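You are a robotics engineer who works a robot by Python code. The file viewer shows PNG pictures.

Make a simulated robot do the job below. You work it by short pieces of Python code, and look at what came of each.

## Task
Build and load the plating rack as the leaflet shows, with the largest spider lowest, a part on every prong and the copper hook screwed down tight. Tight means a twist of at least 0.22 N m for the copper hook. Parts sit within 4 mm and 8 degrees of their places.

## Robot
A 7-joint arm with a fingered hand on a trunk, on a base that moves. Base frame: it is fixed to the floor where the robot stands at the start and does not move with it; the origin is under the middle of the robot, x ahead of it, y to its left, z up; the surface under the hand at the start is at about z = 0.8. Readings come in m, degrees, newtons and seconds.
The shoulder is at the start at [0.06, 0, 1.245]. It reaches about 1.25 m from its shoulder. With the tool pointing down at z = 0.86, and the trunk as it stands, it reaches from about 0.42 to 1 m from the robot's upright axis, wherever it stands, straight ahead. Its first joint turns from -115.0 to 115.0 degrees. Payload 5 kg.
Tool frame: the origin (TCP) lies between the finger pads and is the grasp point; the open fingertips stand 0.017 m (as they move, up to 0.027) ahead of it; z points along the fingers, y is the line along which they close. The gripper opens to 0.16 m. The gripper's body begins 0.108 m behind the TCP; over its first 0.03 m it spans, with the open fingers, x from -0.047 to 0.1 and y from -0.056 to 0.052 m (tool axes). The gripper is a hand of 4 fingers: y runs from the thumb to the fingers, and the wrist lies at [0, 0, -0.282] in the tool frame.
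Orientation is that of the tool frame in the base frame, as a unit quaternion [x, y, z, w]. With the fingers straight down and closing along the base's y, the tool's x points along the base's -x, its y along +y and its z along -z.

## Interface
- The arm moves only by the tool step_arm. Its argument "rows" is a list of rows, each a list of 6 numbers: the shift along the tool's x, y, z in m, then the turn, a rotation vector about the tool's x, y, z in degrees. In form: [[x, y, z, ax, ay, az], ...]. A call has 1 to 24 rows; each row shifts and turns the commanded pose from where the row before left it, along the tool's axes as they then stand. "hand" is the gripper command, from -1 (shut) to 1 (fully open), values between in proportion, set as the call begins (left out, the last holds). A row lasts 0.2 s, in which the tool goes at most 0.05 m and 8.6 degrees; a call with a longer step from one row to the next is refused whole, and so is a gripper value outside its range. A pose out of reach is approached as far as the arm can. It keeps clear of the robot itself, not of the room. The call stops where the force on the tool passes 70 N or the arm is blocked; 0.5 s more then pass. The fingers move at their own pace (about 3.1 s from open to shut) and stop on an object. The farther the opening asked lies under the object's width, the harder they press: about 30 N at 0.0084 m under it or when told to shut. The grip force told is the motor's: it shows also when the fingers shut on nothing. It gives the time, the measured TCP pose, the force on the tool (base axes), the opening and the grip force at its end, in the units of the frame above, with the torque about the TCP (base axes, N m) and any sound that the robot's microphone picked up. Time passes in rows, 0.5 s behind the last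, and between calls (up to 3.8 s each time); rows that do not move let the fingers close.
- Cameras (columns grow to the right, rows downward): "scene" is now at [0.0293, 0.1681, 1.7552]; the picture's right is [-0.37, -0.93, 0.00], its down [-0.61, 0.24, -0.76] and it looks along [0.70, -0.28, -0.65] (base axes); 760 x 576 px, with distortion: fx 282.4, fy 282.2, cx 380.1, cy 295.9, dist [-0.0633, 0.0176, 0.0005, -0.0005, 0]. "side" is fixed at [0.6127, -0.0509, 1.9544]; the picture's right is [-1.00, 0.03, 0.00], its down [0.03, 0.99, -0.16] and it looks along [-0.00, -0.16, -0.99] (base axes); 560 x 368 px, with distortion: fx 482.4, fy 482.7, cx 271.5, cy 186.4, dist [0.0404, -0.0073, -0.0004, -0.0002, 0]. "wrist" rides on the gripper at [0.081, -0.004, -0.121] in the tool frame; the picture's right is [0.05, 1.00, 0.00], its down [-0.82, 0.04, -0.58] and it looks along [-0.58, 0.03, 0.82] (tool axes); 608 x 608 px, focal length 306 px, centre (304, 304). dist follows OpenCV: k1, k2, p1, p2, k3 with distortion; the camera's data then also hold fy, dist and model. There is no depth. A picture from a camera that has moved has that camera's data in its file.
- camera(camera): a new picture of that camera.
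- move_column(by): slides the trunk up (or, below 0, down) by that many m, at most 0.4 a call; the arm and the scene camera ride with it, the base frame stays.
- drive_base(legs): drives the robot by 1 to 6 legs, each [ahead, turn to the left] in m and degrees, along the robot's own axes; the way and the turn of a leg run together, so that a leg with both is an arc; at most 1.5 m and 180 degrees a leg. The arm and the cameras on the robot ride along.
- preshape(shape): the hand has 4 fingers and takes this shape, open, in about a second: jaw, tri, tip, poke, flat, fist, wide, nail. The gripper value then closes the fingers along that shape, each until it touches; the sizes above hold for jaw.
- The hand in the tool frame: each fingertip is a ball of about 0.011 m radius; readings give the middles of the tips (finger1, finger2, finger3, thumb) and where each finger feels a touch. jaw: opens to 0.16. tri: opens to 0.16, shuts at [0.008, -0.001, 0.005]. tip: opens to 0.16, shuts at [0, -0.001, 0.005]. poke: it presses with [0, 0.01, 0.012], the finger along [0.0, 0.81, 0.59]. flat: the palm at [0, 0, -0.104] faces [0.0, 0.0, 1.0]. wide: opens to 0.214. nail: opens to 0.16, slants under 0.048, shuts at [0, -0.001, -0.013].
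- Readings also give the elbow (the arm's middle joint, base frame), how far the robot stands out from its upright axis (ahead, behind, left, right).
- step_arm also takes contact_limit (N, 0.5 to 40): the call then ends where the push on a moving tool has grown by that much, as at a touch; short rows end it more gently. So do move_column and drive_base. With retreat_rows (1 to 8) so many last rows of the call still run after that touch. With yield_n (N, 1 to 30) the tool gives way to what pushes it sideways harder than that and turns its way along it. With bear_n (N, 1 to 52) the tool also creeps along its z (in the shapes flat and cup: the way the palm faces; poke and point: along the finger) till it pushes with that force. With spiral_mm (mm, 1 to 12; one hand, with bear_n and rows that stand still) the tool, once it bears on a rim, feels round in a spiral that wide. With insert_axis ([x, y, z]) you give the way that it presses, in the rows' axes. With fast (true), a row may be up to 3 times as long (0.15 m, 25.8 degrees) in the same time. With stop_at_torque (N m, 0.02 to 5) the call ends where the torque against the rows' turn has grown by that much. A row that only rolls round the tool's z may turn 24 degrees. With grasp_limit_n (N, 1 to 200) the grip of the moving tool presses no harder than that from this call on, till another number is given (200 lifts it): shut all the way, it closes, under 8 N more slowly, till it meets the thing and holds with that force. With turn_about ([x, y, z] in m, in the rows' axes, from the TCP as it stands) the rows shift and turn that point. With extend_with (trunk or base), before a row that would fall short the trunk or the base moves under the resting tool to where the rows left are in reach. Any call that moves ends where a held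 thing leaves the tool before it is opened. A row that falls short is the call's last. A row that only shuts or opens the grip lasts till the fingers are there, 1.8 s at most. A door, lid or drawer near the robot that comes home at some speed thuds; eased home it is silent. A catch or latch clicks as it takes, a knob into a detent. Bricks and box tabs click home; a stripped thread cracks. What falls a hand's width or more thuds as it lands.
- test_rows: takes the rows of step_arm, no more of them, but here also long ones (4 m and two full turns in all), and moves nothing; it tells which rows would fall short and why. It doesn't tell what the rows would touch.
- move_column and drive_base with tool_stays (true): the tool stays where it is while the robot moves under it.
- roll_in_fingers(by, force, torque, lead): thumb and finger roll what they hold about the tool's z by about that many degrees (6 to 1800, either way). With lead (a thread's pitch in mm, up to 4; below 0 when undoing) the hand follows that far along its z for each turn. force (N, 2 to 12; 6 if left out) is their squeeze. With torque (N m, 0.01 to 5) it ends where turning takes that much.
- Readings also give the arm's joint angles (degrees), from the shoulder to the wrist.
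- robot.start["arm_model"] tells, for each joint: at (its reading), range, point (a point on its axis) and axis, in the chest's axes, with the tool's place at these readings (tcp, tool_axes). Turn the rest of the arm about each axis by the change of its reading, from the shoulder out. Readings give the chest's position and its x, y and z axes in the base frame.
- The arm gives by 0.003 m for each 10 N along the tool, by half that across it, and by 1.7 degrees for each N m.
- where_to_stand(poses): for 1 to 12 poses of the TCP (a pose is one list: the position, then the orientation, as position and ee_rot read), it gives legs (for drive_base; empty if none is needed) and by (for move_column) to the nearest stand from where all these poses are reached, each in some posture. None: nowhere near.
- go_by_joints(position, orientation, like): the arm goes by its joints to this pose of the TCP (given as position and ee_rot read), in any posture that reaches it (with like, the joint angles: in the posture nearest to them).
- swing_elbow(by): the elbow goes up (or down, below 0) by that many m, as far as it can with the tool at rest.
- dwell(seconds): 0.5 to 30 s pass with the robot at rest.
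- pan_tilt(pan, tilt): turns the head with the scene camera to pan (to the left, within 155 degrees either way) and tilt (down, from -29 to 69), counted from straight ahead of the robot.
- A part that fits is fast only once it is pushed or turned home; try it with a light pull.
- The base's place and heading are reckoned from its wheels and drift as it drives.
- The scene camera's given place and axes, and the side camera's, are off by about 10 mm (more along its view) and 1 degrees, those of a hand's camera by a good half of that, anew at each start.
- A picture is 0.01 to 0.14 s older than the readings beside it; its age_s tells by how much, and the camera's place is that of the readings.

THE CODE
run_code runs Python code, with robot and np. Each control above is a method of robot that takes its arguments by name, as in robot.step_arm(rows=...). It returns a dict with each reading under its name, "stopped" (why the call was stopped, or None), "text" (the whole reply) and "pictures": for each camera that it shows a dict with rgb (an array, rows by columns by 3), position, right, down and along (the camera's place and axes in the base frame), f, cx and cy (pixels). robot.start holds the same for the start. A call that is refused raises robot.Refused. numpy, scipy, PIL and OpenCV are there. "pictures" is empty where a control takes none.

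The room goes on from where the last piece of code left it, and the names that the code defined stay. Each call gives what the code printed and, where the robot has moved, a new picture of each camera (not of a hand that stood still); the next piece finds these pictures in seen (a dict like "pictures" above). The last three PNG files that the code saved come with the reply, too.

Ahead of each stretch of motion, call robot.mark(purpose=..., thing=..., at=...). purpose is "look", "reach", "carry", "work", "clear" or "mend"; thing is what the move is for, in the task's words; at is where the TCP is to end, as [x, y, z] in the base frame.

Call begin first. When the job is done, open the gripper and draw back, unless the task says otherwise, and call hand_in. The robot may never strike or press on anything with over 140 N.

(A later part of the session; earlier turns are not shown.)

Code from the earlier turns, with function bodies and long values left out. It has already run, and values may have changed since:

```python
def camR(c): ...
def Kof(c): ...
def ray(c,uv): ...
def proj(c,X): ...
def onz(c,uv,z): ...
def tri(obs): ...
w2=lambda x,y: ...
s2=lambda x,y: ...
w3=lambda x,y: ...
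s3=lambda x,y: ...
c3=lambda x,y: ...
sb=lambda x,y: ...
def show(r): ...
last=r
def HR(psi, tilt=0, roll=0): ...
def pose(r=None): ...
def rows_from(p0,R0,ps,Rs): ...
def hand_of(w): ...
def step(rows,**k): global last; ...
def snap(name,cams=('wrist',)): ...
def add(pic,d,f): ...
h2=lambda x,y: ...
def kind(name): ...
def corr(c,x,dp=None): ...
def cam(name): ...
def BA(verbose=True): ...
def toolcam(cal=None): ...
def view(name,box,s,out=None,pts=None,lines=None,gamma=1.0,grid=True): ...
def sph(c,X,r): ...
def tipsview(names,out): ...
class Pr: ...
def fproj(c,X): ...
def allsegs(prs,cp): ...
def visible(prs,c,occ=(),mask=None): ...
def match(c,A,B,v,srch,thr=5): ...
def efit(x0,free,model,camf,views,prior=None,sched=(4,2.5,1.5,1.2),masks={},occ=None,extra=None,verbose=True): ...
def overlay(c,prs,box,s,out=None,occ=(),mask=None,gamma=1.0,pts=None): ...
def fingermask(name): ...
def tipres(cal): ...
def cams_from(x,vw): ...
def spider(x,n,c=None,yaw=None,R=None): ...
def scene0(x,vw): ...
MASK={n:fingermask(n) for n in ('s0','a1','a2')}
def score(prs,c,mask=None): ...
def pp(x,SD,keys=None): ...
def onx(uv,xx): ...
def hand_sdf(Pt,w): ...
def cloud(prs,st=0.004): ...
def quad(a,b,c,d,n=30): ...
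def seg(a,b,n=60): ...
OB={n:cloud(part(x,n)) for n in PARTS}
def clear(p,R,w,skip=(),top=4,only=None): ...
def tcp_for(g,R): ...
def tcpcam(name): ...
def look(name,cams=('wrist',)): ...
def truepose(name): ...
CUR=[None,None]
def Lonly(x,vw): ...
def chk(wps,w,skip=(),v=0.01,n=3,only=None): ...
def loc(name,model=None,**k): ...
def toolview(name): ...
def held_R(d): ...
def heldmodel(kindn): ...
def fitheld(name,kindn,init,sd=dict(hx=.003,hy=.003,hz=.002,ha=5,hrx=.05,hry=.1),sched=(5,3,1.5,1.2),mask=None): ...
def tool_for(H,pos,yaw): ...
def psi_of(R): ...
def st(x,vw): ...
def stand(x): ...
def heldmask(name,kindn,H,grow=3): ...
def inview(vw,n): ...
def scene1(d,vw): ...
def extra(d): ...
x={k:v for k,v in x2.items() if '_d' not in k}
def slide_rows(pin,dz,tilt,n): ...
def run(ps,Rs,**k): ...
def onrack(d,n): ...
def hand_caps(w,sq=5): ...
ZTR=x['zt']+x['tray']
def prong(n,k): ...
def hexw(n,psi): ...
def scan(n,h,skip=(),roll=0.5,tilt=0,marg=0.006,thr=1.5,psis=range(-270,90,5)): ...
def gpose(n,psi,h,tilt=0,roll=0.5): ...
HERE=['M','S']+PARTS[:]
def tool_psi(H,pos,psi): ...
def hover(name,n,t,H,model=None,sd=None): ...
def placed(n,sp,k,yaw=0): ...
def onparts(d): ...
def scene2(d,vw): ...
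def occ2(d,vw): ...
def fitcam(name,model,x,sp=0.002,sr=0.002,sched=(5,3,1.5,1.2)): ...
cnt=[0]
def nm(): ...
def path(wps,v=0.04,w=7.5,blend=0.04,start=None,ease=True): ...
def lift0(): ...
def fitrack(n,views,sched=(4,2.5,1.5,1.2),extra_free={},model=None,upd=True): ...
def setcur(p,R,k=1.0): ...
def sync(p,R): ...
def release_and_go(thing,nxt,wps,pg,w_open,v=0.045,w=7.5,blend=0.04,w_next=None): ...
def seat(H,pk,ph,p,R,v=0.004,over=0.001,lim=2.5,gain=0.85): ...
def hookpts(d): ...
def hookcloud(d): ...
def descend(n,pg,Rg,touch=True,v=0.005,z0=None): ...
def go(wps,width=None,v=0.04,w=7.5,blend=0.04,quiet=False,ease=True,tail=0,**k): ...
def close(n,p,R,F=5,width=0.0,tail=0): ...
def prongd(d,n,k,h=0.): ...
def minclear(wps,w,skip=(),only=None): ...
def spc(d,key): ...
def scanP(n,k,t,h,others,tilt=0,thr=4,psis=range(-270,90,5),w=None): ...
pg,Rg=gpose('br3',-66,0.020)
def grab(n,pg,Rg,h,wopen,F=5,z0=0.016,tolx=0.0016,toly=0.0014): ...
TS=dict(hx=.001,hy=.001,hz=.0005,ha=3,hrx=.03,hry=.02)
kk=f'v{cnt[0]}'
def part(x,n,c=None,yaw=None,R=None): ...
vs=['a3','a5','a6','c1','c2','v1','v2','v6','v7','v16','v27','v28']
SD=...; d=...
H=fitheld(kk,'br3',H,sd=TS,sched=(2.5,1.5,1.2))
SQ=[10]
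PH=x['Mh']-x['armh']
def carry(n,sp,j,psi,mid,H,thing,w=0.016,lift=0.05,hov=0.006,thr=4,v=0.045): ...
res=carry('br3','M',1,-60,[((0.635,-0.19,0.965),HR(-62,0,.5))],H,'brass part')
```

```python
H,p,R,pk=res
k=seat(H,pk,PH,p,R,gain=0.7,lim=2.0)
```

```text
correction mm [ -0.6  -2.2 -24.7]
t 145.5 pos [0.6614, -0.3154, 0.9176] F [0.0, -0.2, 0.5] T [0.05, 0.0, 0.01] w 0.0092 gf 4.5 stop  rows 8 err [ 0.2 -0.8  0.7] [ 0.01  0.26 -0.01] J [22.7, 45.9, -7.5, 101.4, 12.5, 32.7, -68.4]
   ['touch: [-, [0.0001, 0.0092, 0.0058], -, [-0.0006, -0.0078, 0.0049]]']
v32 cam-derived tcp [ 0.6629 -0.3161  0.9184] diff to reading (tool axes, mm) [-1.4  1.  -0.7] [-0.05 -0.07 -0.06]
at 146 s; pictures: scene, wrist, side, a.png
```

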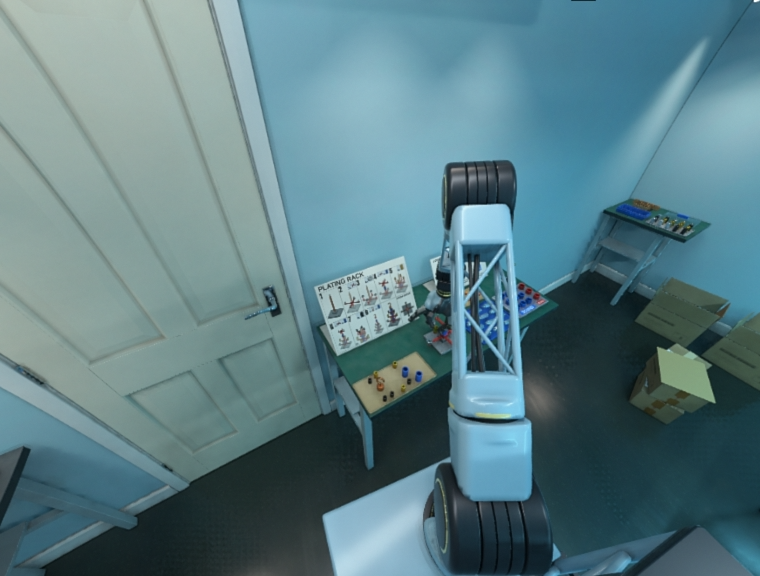

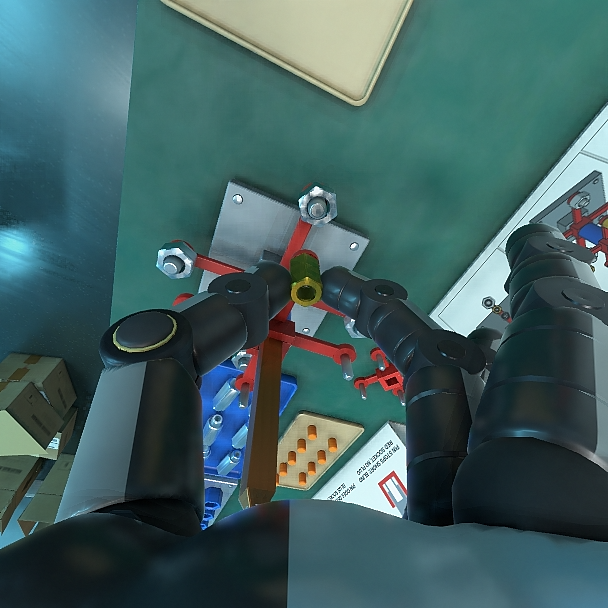

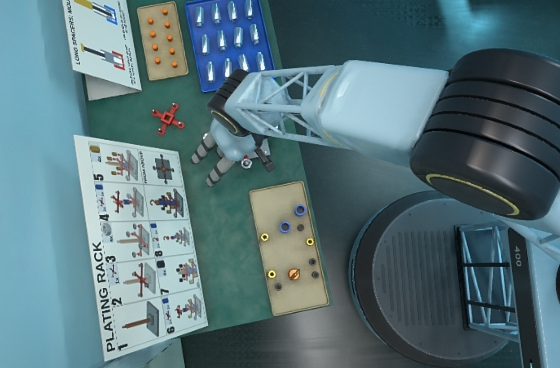

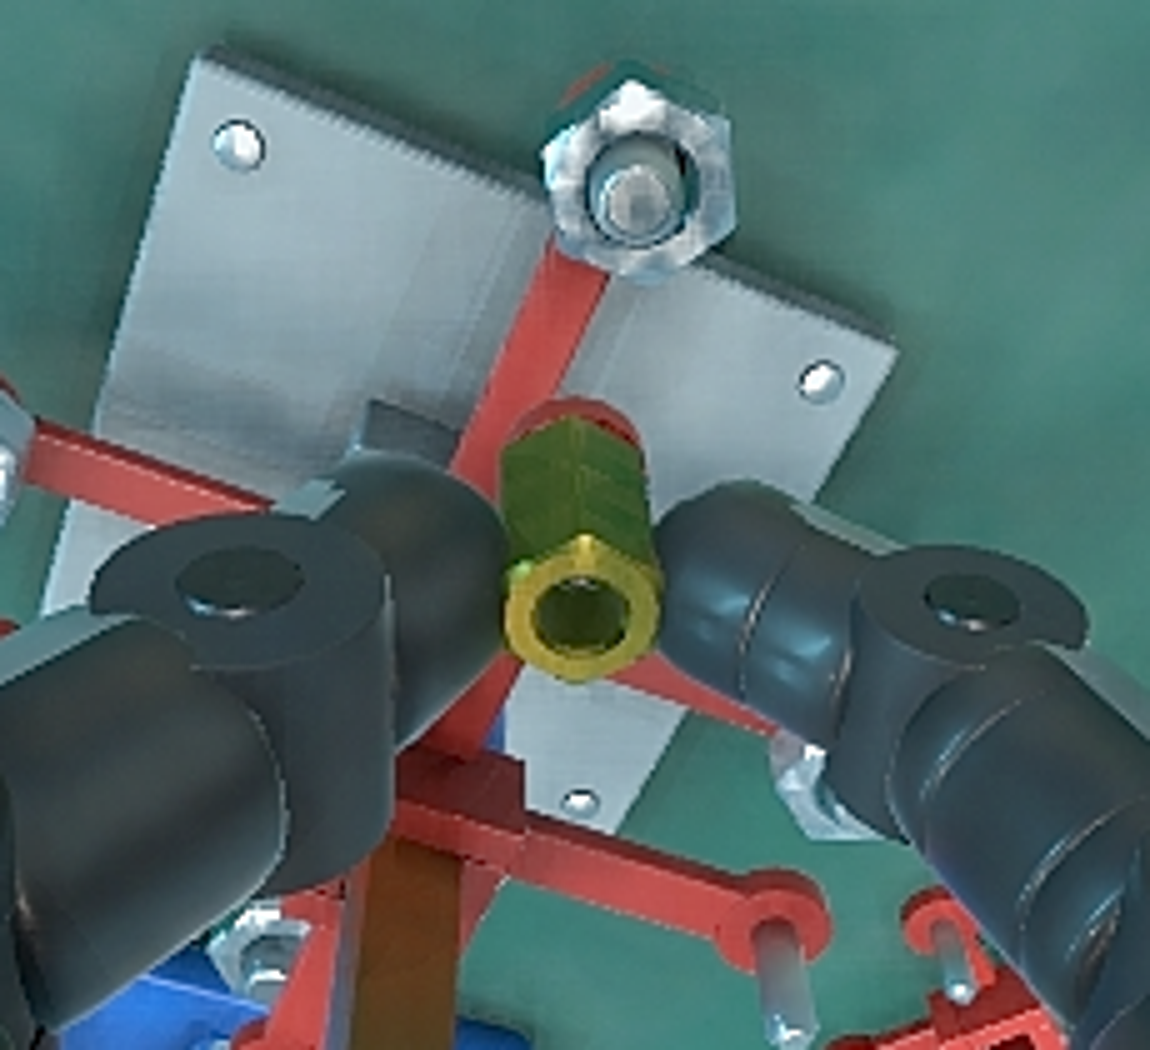

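```python
def after_seat(k,n,sp,j,H):
    MASK[k]|=heldmask(k,n,H); p,R=pose(); placed(n,sp,j,H['ha']+psi_of(R))
    d,SD=fitrack(sp,[k],extra_free={sp+'rx':.015,sp+'ry':.015}); p,R=truepose(k)
    hole=p+R.apply([H['hx'],H['hy'],H['hz']]); print('seat error mm',np.round((hole-prongd(d,sp,j))*1e3,1))
    c=CUR[0].copy(); sync(p,R); CUR[0]=c+0.6*(p-c)
def next_pick(thing,nxt,n,psi,h,mid,w=0.026,up=0.032,hov=0.03,thr=3,tilt=0,wchk=None):
    pg,Rg=gpose(n,psi,h,tilt=tilt)
    wps=[(CUR[0]+[0,0,up],CUR[1],0.022)]+mid+[(pg+[0,0,hov+0.035],Rg),(pg+[0,0,hov],Rg,0.014)]
    SQ[0]=5; mc=minclear(wps+[(pg,Rg)],w,skip=('rim',)); print('min clearance',mc,'at grasp',clear(pg,Rg,w,skip=(n,'rim'),top=2))
    if mc[0]<thr: print('NOT moved'); return None
    robot.mark(purpose='clear',thing=thing,at=[float(a) for a in wps[0][0]])
    go([tuple(CUR)],width=w,quiet=True); print('released: w',last['grip_width'],'F',last['contact_force'],last.get('touch'),[l for l in last['text'].split('\n') if 'sound' in l or 'heard' in l])
    robot.mark(purpose='reach',thing=nxt,at=[float(a) for a in pg])
    go(wps,v=0.045)
    k=nm(); p,R=loc(k,scene2); c=CUR[0].copy(); sync(p,R); CUR[0]=c+0.55*(p-c)
    H=grab(n,pg,Rg,h,None); SQ[0]=10
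    return H
after_seat(k,'br3','M',1,H)
H=next_pick('brass part','brass part','br4',-24,0.020,[((0.645,-0.24,0.96),HR(-52,0,.5))])
```

```text
{'v32': (695, 0.25)}
Mx 671.28±0.12; My -370.44±0.17; Mz 887.39±0.23; Ma 9.55±0.13; Mrx -5.63±2.91; Mry -5.86±3.17
seat error mm [-0.3 -0.2  0.9]
min clearance (4.6, 'br4', 'thumb2', 39, 41) at grasp [(7.6, 'bk4', 'fin2'), (23.4, 'hook', 'thumb2')]
released: w 0.0277 F [-0.6, -0.2, 0.0] None []
t 150.1 pos [0.6068, -0.0329, 0.8611] F [0.7, -0.6, 0.6] T [-0.01, 0.01, -0.02] w 0.0275 gf 0.0 stop  rows 12 err [-1.2  1.   0.8] [-0.06 -0.12 -0.13] J [3.0, 43.8, -0.9, 120.0, 3.9, 15.8, -73.3]
v33 cam-derived tcp [ 0.6073 -0.0335  0.8607] diff to reading (tool axes, mm) [-0.7 -0.3  0.4] [ 0.04  0.02 -0.01]
{'v33': (707, 0.26)}
 cam shift mm [-0.7  -0.24 -0.19] deg [-0.02  0.08  0.01]
 true [ 0.6065 -0.0338  0.8604] vs CUR [-1.6  0.1  0.2] [-0.11  0.   -0.11]
t 151.5 pos [0.6099, -0.0322, 0.8304] F [0.6, 0.2, -0.7] T [-0.01, -0.02, 0.01] w 0.0275 gf 0.1 stop  rows 6 err [1.9 1.7 0.1] [-0.06 -0.12 -0.13] J [3.3, 47.3, -0.5, 118.8, 3.7, 13.5, -73.1]
v34 cam-derived tcp [ 0.6089 -0.0337  0.8306] diff to reading (tool axes, mm) [ 0.3 -1.8 -0.2] [-0.13  0.04  0.06]
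{'v34': (532, 0.25)}
 cam shift mm [-0.36  0.04 -0.12] deg [-0.17 -0.05  0.1 ]
 true [ 0.6087 -0.0339  0.8306] vs CUR [ 0.7 -0.1  0.4] [-0.09 -0.18 -0.09]
pinch point error in tool [ 0.6 -0.5  0.4]
t 153.2 pos [0.6099, -0.0323, 0.8303] F [-0.2, -0.2, -0.2] T [-0.01, 0.0, 0.01] w 0.0145 gf 5.2 stop  rows 2 err [1.9 1.6 0. ] [-0.08 -0.23 -0.13] J [3.3, 47.4, -0.5, 118.9, 3.7, 13.5, -73.1]
   ['mean force: [0.17, -0.04, 0.36]', 'touch: [-, [-0.0016, 0.0082, 0.0058], -, [0.0011, -0.0082, 0.0037]]']
[[0.0306, 0.1088, -0.0032], [-0.0003, 0.0176, 0.0067], [-0.0302, 0.1117, -0.004], [-0.0006, -0.0187, 0.0037]]
v35 cam-derived tcp [ 0.6089 -0.0339  0.8305] diff to reading (tool axes, mm) [ 0.3 -1.8 -0.2] [-0.1   0.14  0.07]
{'v35': (72, 0.13)}
 held [ 0.36 -0.06 25.14] yaw 33.5 tilt [1.16 0.12] sd {'hx': np.float64(0.24), 'hy': np.float64(0.17), 'hz': np.float64(0.41), 'ha': np.float64(1.34), 'hrx': np.float64(6.79), 'hry': np.float64(5.64)}
at 153 s; pictures: scene, wrist, side, a.png
```

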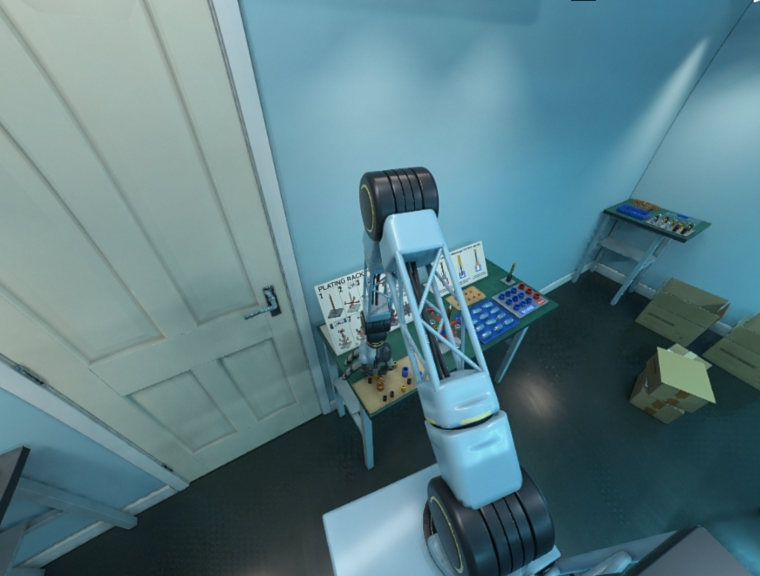

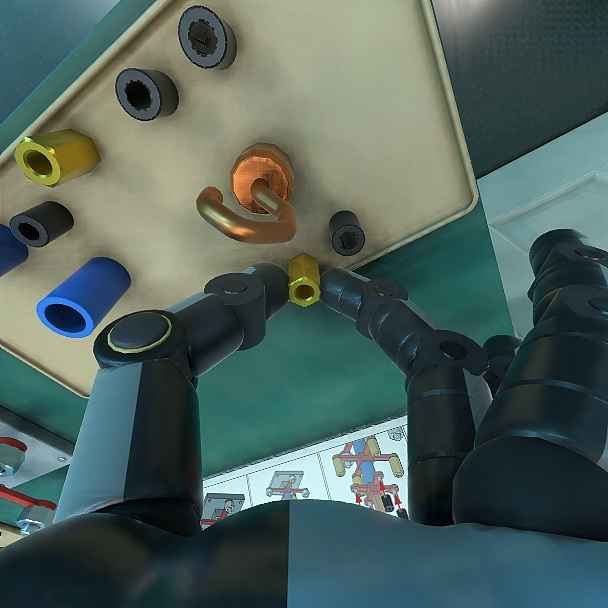

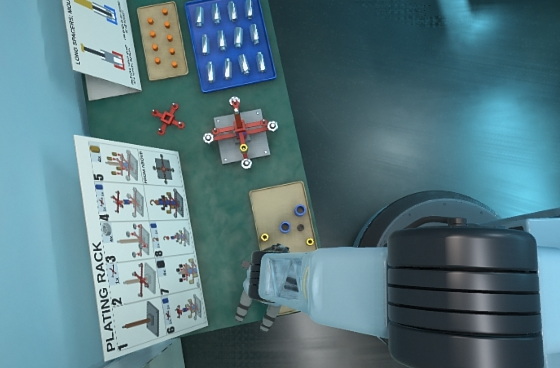

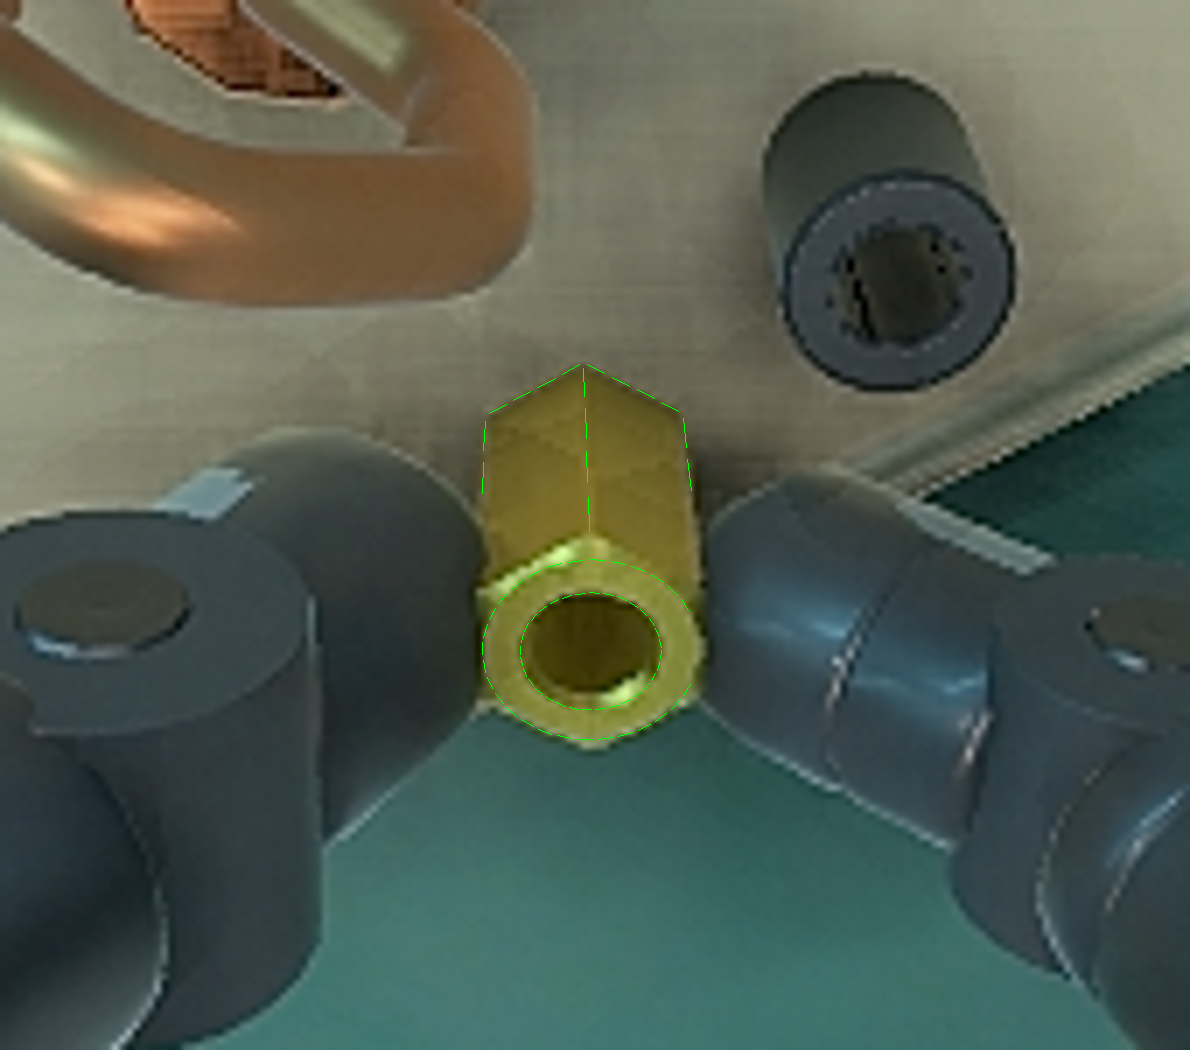

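```python
def place(n,sp,j,psi,mid,H,thing,**kw):
    res=carry(n,sp,j,psi,mid,H,thing,**kw)
    if res is None: return None
    H,p,R,pk=res; hole=p+R.apply([H['hx'],H['hy'],H['hz']]); ax=R.apply(held_R(H)[:,2])
    import shutil; shutil.copy('a.png','b.png')
    if np.linalg.norm((pk-hole)[:2])>0.005 or np.degrees(np.linalg.norm(ax[:2]))>3.5: print('NOT seated'); return res
    k=seat(H,pk,PH,p,R,gain=0.7,lim=2.0); Hs=fitheld(k,n,H,sd=TS,sched=(2.5,1.5,1.2)); after_seat(k,n,sp,j,Hs); return None
res=place('br4','M',2,14,[((0.605,-0.16,0.955),HR(-8,0,.5)),((0.605,-0.32,0.975),HR(12,0,.5))],H,'brass part',lift=0.06)
```

```text
min clearance (8.5, 'bk4', 'fin2', 0, 47)
part clearance (np.float64(0.01732689038513536), 'bk4')
t 156.7 pos [0.6183, -0.3792, 0.9412] F [0.1, 0.5, 0.4] T [-0.02, 0.04, 0.0] w 0.0142 gf 5.1 stop  rows 15 err [ 1.8  0.9 -1.1] [ 0.12 -0.24  0.13] J [42.8, 44.3, 11.0, 101.0, -11.2, 36.4, -129.8]
   ['touch: [-, [-0.0008, 0.0083, 0.0055], -, [0.0013, -0.0087, 0.0041]]']
v36 cam-derived tcp [ 0.6186 -0.3789  0.9404] diff to reading (tool axes, mm) [-0.3  0.2  0.8] [0.06 0.05 0.1 ]
{'v36': (65, 0.15)}
 held [ 0.09 -0.15 25.12] yaw 35.0 tilt [ 1.42 -0.17] sd {'hx': np.float64(0.25), 'hy': np.float64(0.16), 'hz': np.float64(0.4), 'ha': np.float64(1.4), 'hrx': np.float64(6.5), 'hry': np.float64(5.82)}
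{'v36': (699, 0.27)}
 cam shift mm [-1.02 -1.06  0.78] deg [-0.04 -0.14 -0.03]
 true [ 0.6179 -0.3801  0.9414] vs CUR [ 1.4 -0.  -0.9] vs reading [-0.4 -0.9  0.2] [ 0.02 -0.34  0.01]
{'v36': (718, 0.25)}
Mx 671.61±0.25; My -370.36±0.11; Mz 887.04±0.34; Ma 8.79±0.09; Mrx -27.06±6.61; Mry -2.35±4.32
prong - hole mm [ -1.7   1.5 -24.5] part axis deg [-0.7  0.2]
correction mm [ -1.7   1.5 -24.5]
t 158.8 pos [0.6166, -0.379, 0.9161] F [-0.8, 0.1, 0.3] T [0.03, -0.02, -0.02] w 0.0143 gf 4.8 stop  rows 8 err [-0.1  0.   0.2] [ 0.12 -0.13  0.13] J [42.6, 46.5, 10.6, 100.9, -11.8, 34.3, -129.4]
   ['touch: [-, [-0.0007, 0.008, 0.0043], -, [0.001, -0.0074, 0.0041]]']
v37 cam-derived tcp [ 0.6173 -0.3791  0.9154] diff to reading (tool axes, mm) [-0.7 -0.3  0.7] [0.02 0.02 0.13]
{'v37': (60, 0.18)}
 held [-0.12 -0.27 25.02] yaw 36.5 tilt [ 1.87 -0.87] sd {'hx': np.float64(0.26), 'hy': np.float64(0.19), 'hz': np.float64(0.41), 'ha': np.float64(1.53), 'hrx': np.float64(7.56), 'hry': np.float64(6.16)}
{'v37': (502, 0.23)}
Mx 671.73±0.26; My -370.51±0.11; Mz 887.38±0.29; Ma 10.18±0.13; Mrx -17.13±4.62; Mry -25.36±5.24
seat error mm [ 0.6  0.3 -0.2]
at 159 s; pictures: scene, wrist, side, b.png, a.png
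```

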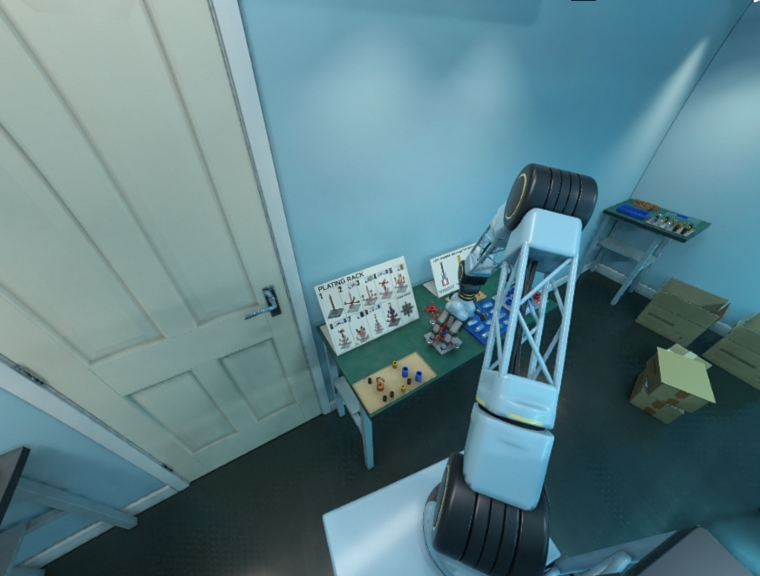

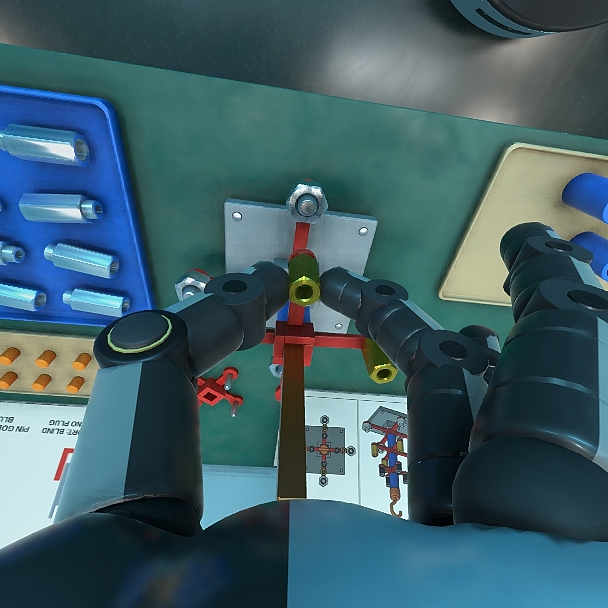

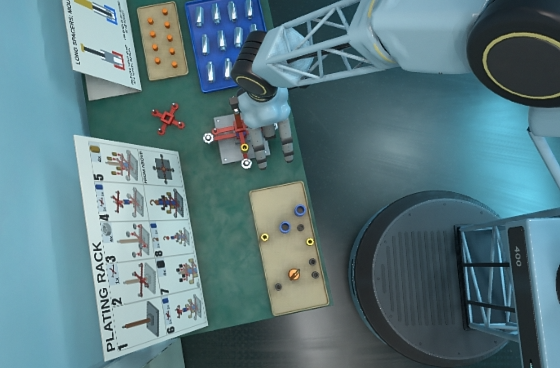

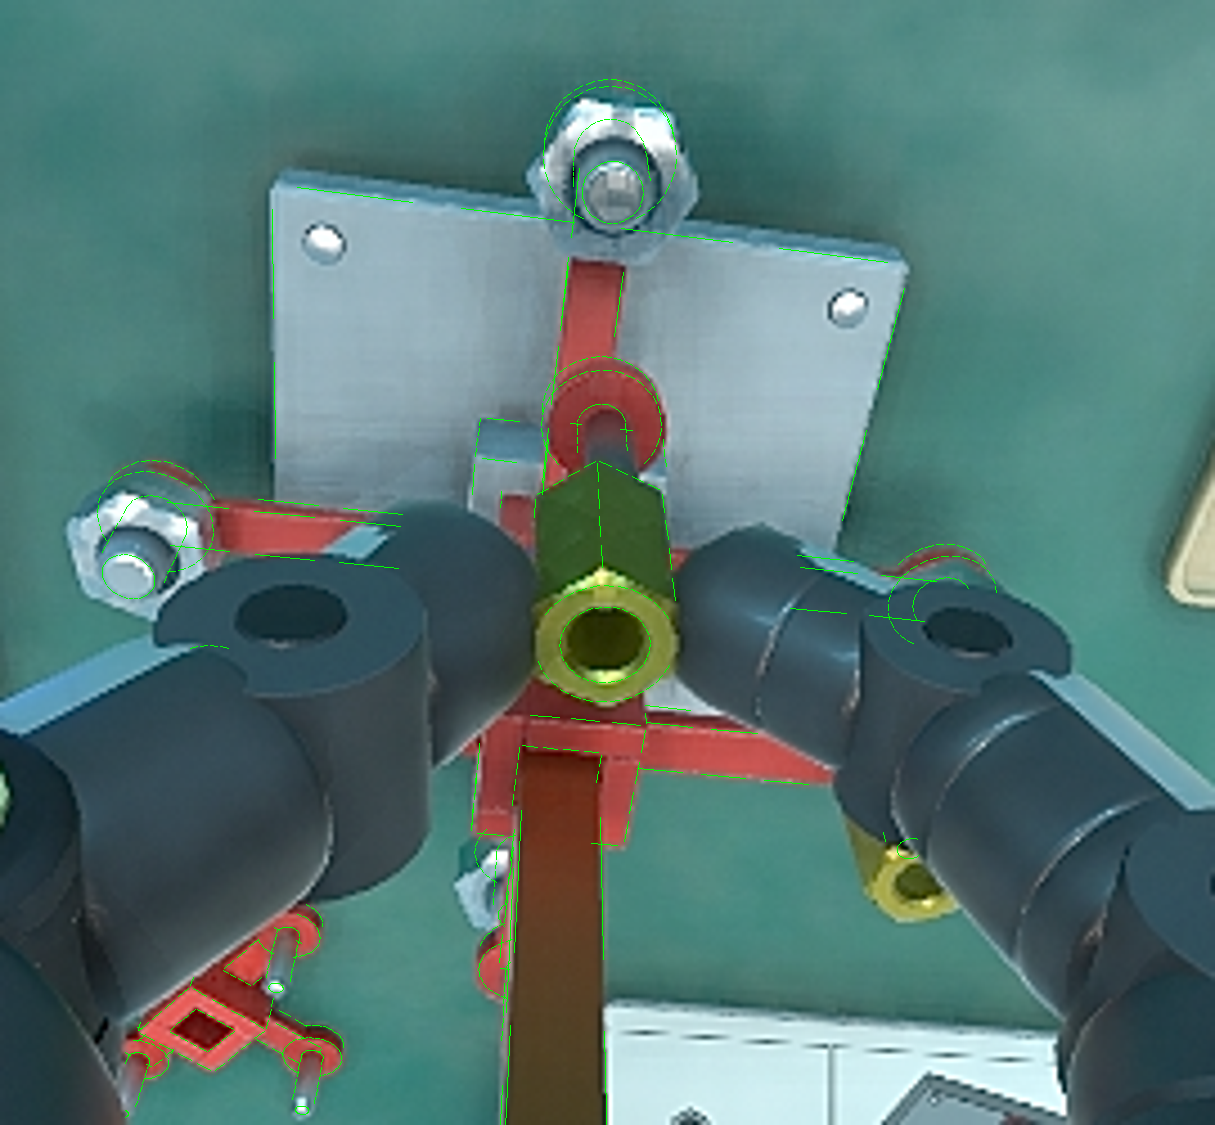

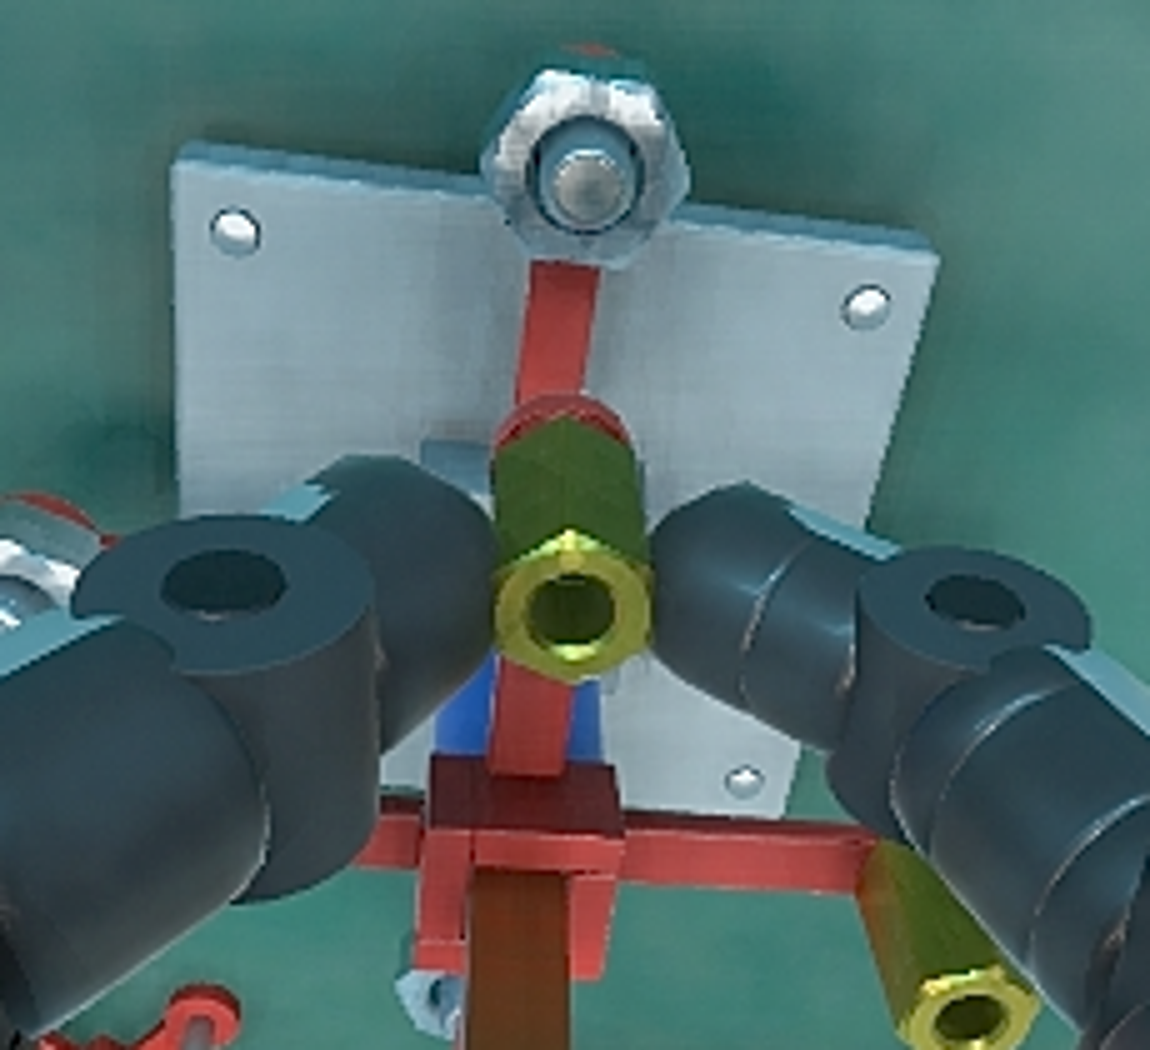

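```python
import inspect
from PIL import Image
for c,fn in (('scene','a.png'),('side','b.png'),('wrist','c.png')):
    r=robot.camera(camera=c); im=r['pictures'][c]['rgb']; Image.fromarray(im).resize((im.shape[1]*2,im.shape[0]*2),Image.LANCZOS).save(fn)
```

```text
at 159 s; pictures: a.png, b.png, c.png
```

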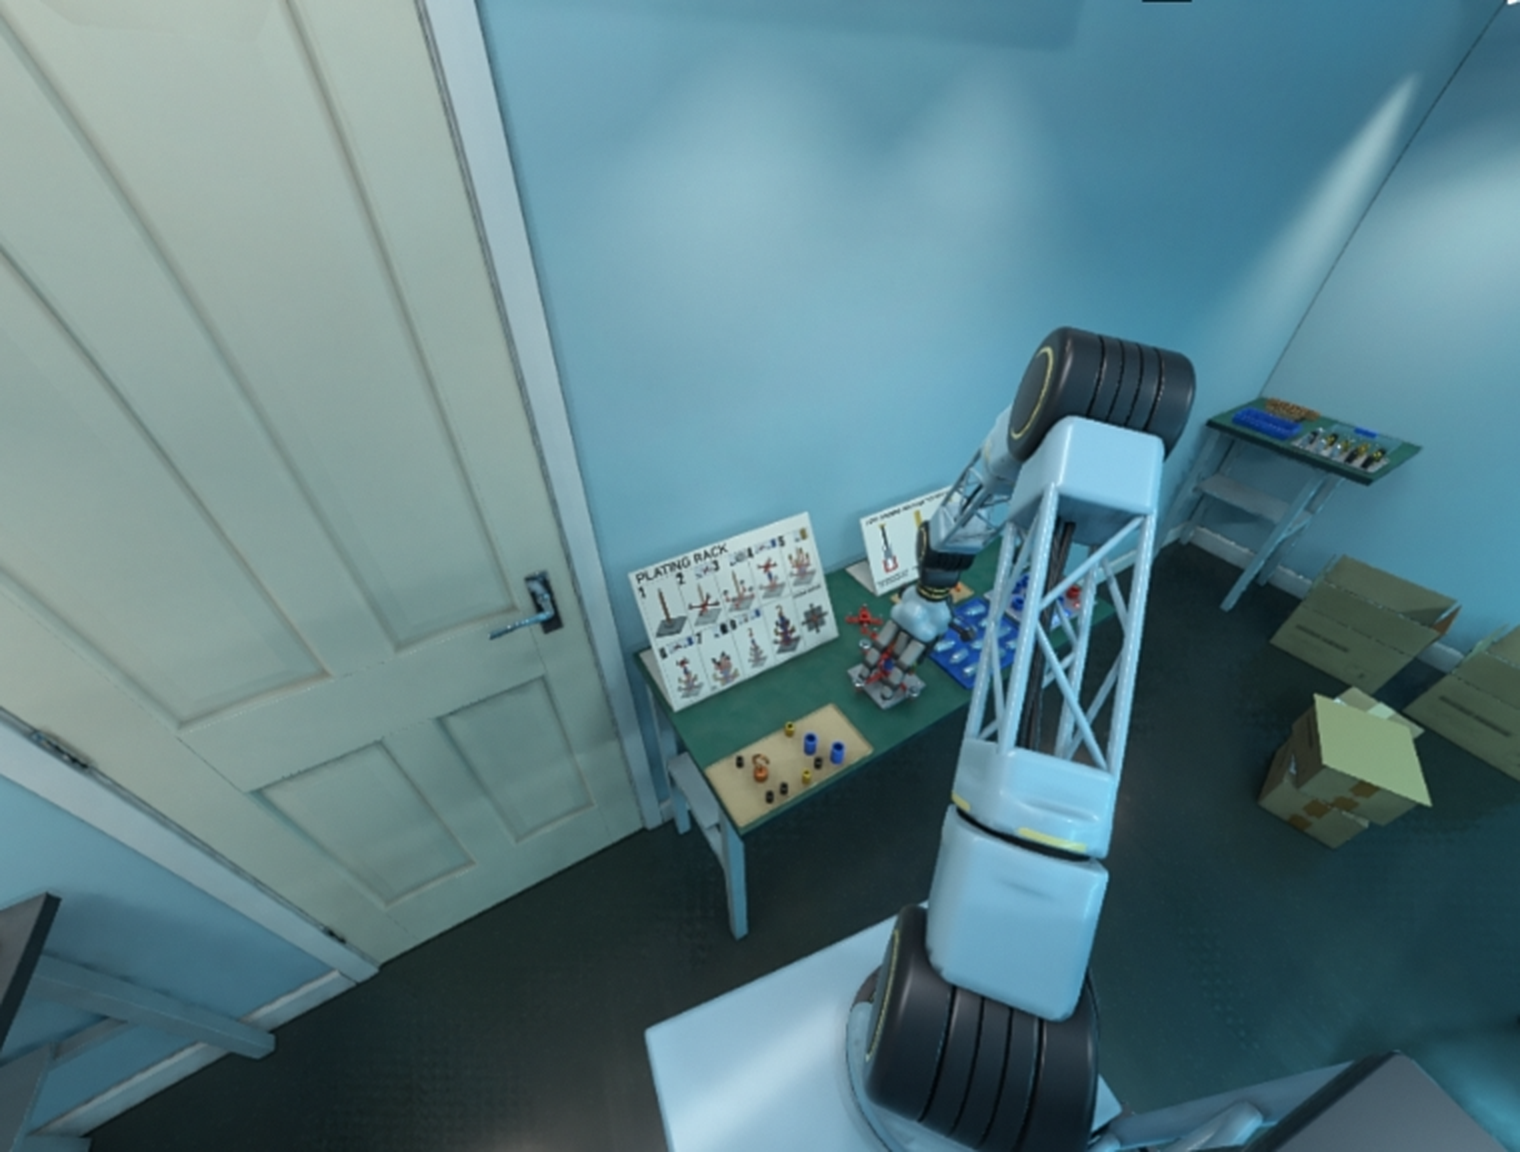

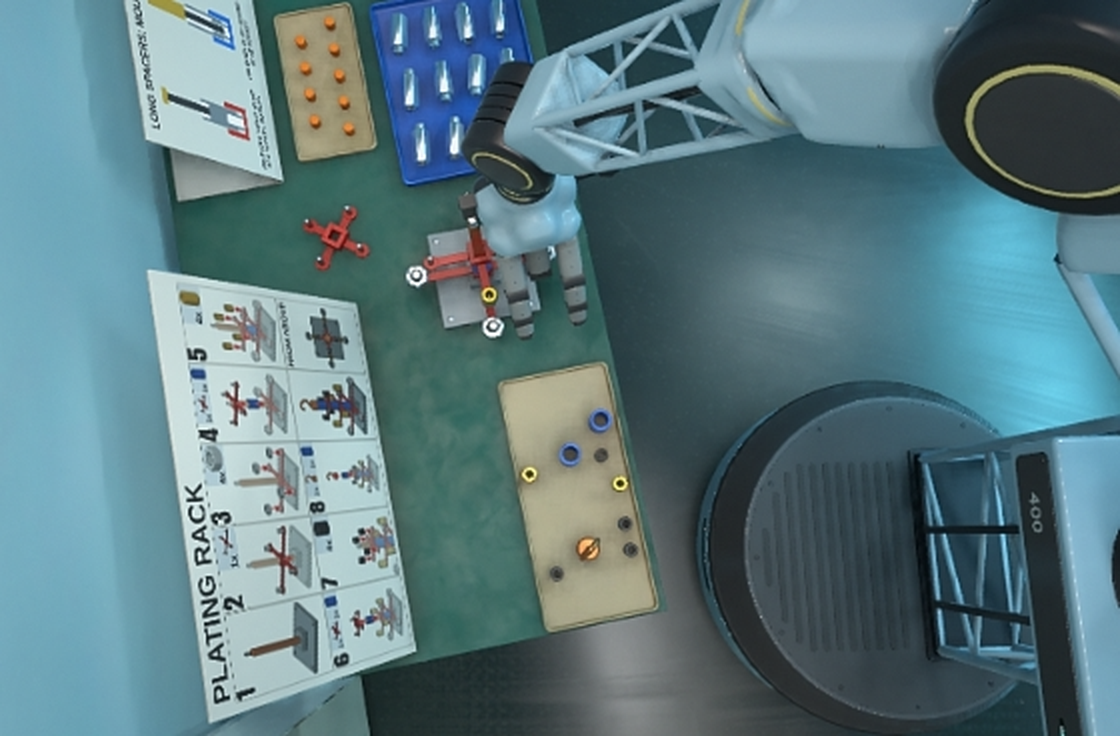

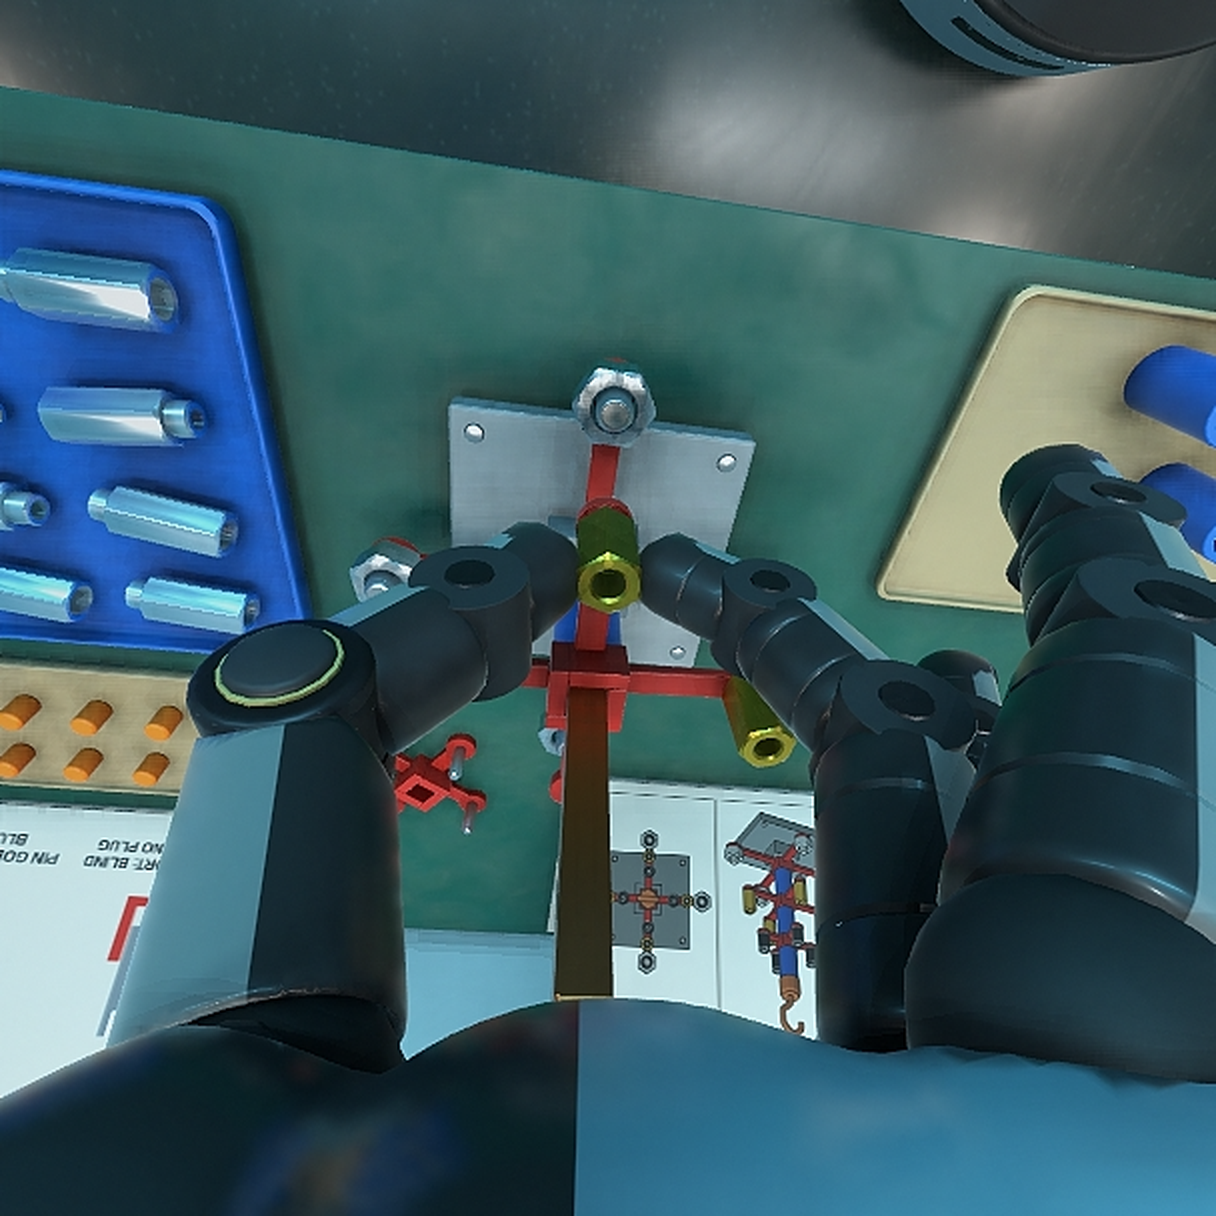

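```python
print(list(OB), last['joint angles'])
SQ[0]=5
scan('br2',0.020,skip=('rim',)); scan('br1',0.020,skip=('rim',))
SQ[0]=10
scanP('M',3,'br2',0.020,[]); scanP('M',0,'br1',0.020,[3])
```

```text
['br1', 'br2', 'bk1', 'bk2', 'bk3', 'bk4', 'sp1', 'sp2', 'stand', 'S', 'hook', 'leaflet', 'card2', 'rim', 'wall', 'other', 'L', 'nut2', 'nut4', 'nut3', 'nut1', 's1', 'M', 'br3', 'br4'] [42.6, 46.5, 10.6, 100.9, -11.8, 34.3, -129.4]
br2 -200(-25):8.1 sp1/spareC-12 | -195(-20):16.7 sp1/spareC-12 | -190(-15):21.3 sp2/fin1 | -185(-10):23.9 sp2/fin2 | -180(-5):26.1 sp2/fin2 | -175(0):28.1 nut2/spare+12 | -170(5):30.1 sp2/fin2 | -165(10):32.0 nut2/spare-12 | -160(15):27.3 nut2/spare-12 | -155(20):26.1 nut2/spare-12 | -150(25):27.1 nut2/spare-12 | -145(-30):28.8 sp2/thumb2 | -140(-25):26.9 sp2/thumb2 | -135(-20):24.8 sp2/thumb2 | -130(-15):22.1 sp2/thumb1 | -125(-10):19.1 sp2/thumb1 | -120(-5):16.1 sp2/thumb1 | -115(0):13.2 sp2/thumb1 | -110(5):10.3 sp2/thumb1 | -105(10):7.3 sp2/thumb1 | -100(15):4.4 sp2/thumb1 | -95(20):1.7 sp2/thumb1 | -35(20):2.6 sp2/thumb1 | -30(25):5.5 sp2/thumb1 | -25(-30):8.4 sp2/thumb1 | -20(-25):11.4 sp2/thumb1 | -15(-20):9.4 bk4/spareC+12
br1 -270(-14):15.3 bk1/thumb2 | -265(-9):17.2 bk1/thumb2 | -260(-4):19.1 bk1/thumb2 | -255(1):21.0 bk1/thumb2 | -250(6):22.9 bk1/thumb2 | -245(11):24.9 bk1/thumb2 | -240(16):23.5 bk2/thumb2 | -235(21):20.1 hook/thumb0 | -230(26):15.6 hook/thumb0 | -225(-29):11.6 hook/thumb0 | -220(-24):8.1 hook/thumb0 | -215(-19):4.8 hook/thumb0 | -210(-14):2.6 hook/thumb0 | -205(-9):1.9 hook/thumb0 | -200(-4):2.9 hook/thumb0 | -195(1):5.2 hook/thumb0 | -190(6):5.3 bk2/thumb2 | -185(11):3.7 sp1/spareC+12 | -180(16):2.8 sp1/spareC+12 | -175(21):2.1 bk1/fin2 | -100(-24):4.7 br2/spareC+12 | -95(-19):5.6 br2/spareC-12 | -70(6):3.0 br2/spareC-12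 | -65(11):9.3 hook/spareC+11 | -60(16):1.9 hook/spareC+11 | -35(-19):4.5 hook/spareC+11 | -30(-14):4.2 bk4/spareC-12 | 55(11):2.0 bk1/thumb2 | 60(16):3.5 bk1/thumb2 | 65(21):5.1 sp2/thumb1 | 70(26):6.0 sp2/thumb1 | 75(-29):7.7 sp2/thumb1 | 80(-24):9.9 sp2/thumb1 | 85(-19):12.6 sp2/thumb1
M 3 -270:8 sta/pal | -265:8 sta/pal | -260:8 sta/pal | -255:8 sta/pal | -250:7 sta/pal | -245:7 sta/pal | -240:7 sta/pal | -235:7 sta/pal | -230:7 sta/pal | -225:7 sta/pal | -220:7 sta/pal | -215:7 sta/pal | -210:7 sta/pal | -205:7 sta/pal | -135:7 sta/pal | -130:7 sta/pal | -125:7 sta/pal | -120:7 sta/pal | -115:7 sta/pal | -110:7 sta/pal | -105:7 sta/pal | -100:7 sta/pal | -95:7 sta/pal | -90:7 sta/pal | -85:8 sta/pal | -80:8 sta/pal | -75:8 sta/pal | -70:8 sta/pal | -65:7 sta/pal | -60:7 M/spa | -55:5 M/spa
M 0 -185:4 on3/spa | -180:8 sta/pal | -175:8 sta/pal | -170:8 sta/pal | -165:8 sta/pal | -160:7 sta/pal | -155:7 sta/pal | -150:7 sta/pal | -145:7 sta/pal | -140:7 sta/pal | -135:7 sta/pal | -130:7 sta/pal | -125:7 sta/pal | -120:7 sta/pal | -115:7 sta/pal | -45:7 sta/pal | -40:7 sta/pal | -35:7 sta/pal | -30:7 sta/pal | -25:7 sta/pal | -20:7 sta/pal | -15:7 sta/pal | -10:7 sta/pal | -5:7 sta/pal | 0:7 sta/pal | 5:8 sta/pal | 10:8 sta/pal | 15:8 sta/pal | 20:8 sta/pal | 25:5 br3/spa
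at 159 s; pictures: none, as the robot has not moved
```

```python
mid=[(np.array([0.598,-0.335,0.965]),HR(2,0,0.5)),(np.array([0.605,-0.20,0.945]),HR(-70,0,0.5))]
H=next_pick('brass part','brass part','br2',-115,0.020,mid)
```

```text
min clearance (4.6, 'br4', 'fin2', 0, 56) at grasp [(13.1, 'sp2', 'thumb1'), (40.7, 'hook', 'thumb0')]
released: w 0.0257 F [0.3, -0.4, 0.5] None []
t 165.3 pos [0.6231, -0.119, 0.861] F [-0.1, -0.8, -0.2] T [0.02, -0.01, 0.0] w 0.0264 gf 0.0 stop  rows 23 err [0.5 1.8 0.7] [0.04 0.08 0.09] J [-1.6, 46.5, -16.5, 116.3, 34.3, 21.4, -17.2]
v38 cam-derived tcp [ 0.6227 -0.12    0.8598] diff to reading (tool axes, mm) [-1.   0.   1.2] [0.06 0.06 0.1 ]
{'v38': (507, 0.24)}
 cam shift mm [-0.48  0.71  1.04] deg [-0.01  0.1   0.  ]
 true [ 0.622  -0.1193  0.8609] vs CUR [-0.6  1.5  0.6] [ 0.11  0.21 -0.01]
t 166.8 pos [0.6221, -0.1216, 0.8313] F [0.0, -0.6, -0.6] T [-0.04, 0.02, 0.0] w 0.0264 gf 0.1 stop  rows 6 err [-0.5 -0.8  1. ] [0.04 0.08 0.19] J [0.4, 49.5, -14.2, 115.2, 35.1, 19.0, -18.3]
v39 cam-derived tcp [ 0.6241 -0.1223  0.8317] diff to reading (tool axes, mm) [ 0.2  2.1 -0.4] [0.09 0.12 0.25]
{'v39': (327, 0.2)}
 cam shift mm [-1.08  1.4  -0.14] deg [0.04 0.07 0.07]
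 true [ 0.623  -0.1208  0.8315] vs CUR [ 0.4 -0.   1.3] [0.23 0.17 0.02]
pinch point error in tool [-0.1 -0.7  1.3]
t 168.5 pos [0.622, -0.1216, 0.8312] F [-0.4, -0.3, 0.0] T [0.0, 0.03, 0.0] w 0.013 gf 5.2 stop  rows 2 err [-0.6 -0.8  0.9] [0.2  0.04 0.19] J [0.4, 49.5, -14.2, 115.2, 35.1, 19.0, -18.3]
   ['mean force: [-0.04, -0.15, 0.08]', 'touch: [-, [0.0001, 0.0079, 0.0063], -, [-0.0001, -0.0083, 0.0036]]']
[[0.0305, 0.112, -0.0039], [-0.0002, 0.0166, 0.0055], [-0.0307, 0.1067, -0.0027], [0.0002, -0.0192, 0.0043]]
v40 cam-derived tcp [ 0.6241 -0.1223  0.8316] diff to reading (tool axes, mm) [ 0.3  2.2 -0.4] [ 0.03 -0.02  0.24]
{'v40': (77, 0.1)}
 held [-0.33 -0.48 26.29] yaw 149.7 tilt [1.66 0.04] sd {'hx': np.float64(0.28), 'hy': np.float64(0.19), 'hz': np.float64(0.39), 'ha': np.float64(1.36), 'hrx': np.float64(7.42), 'hry': np.float64(6.74)}
at 169 s; pictures: scene, wrist, side, a.png
```

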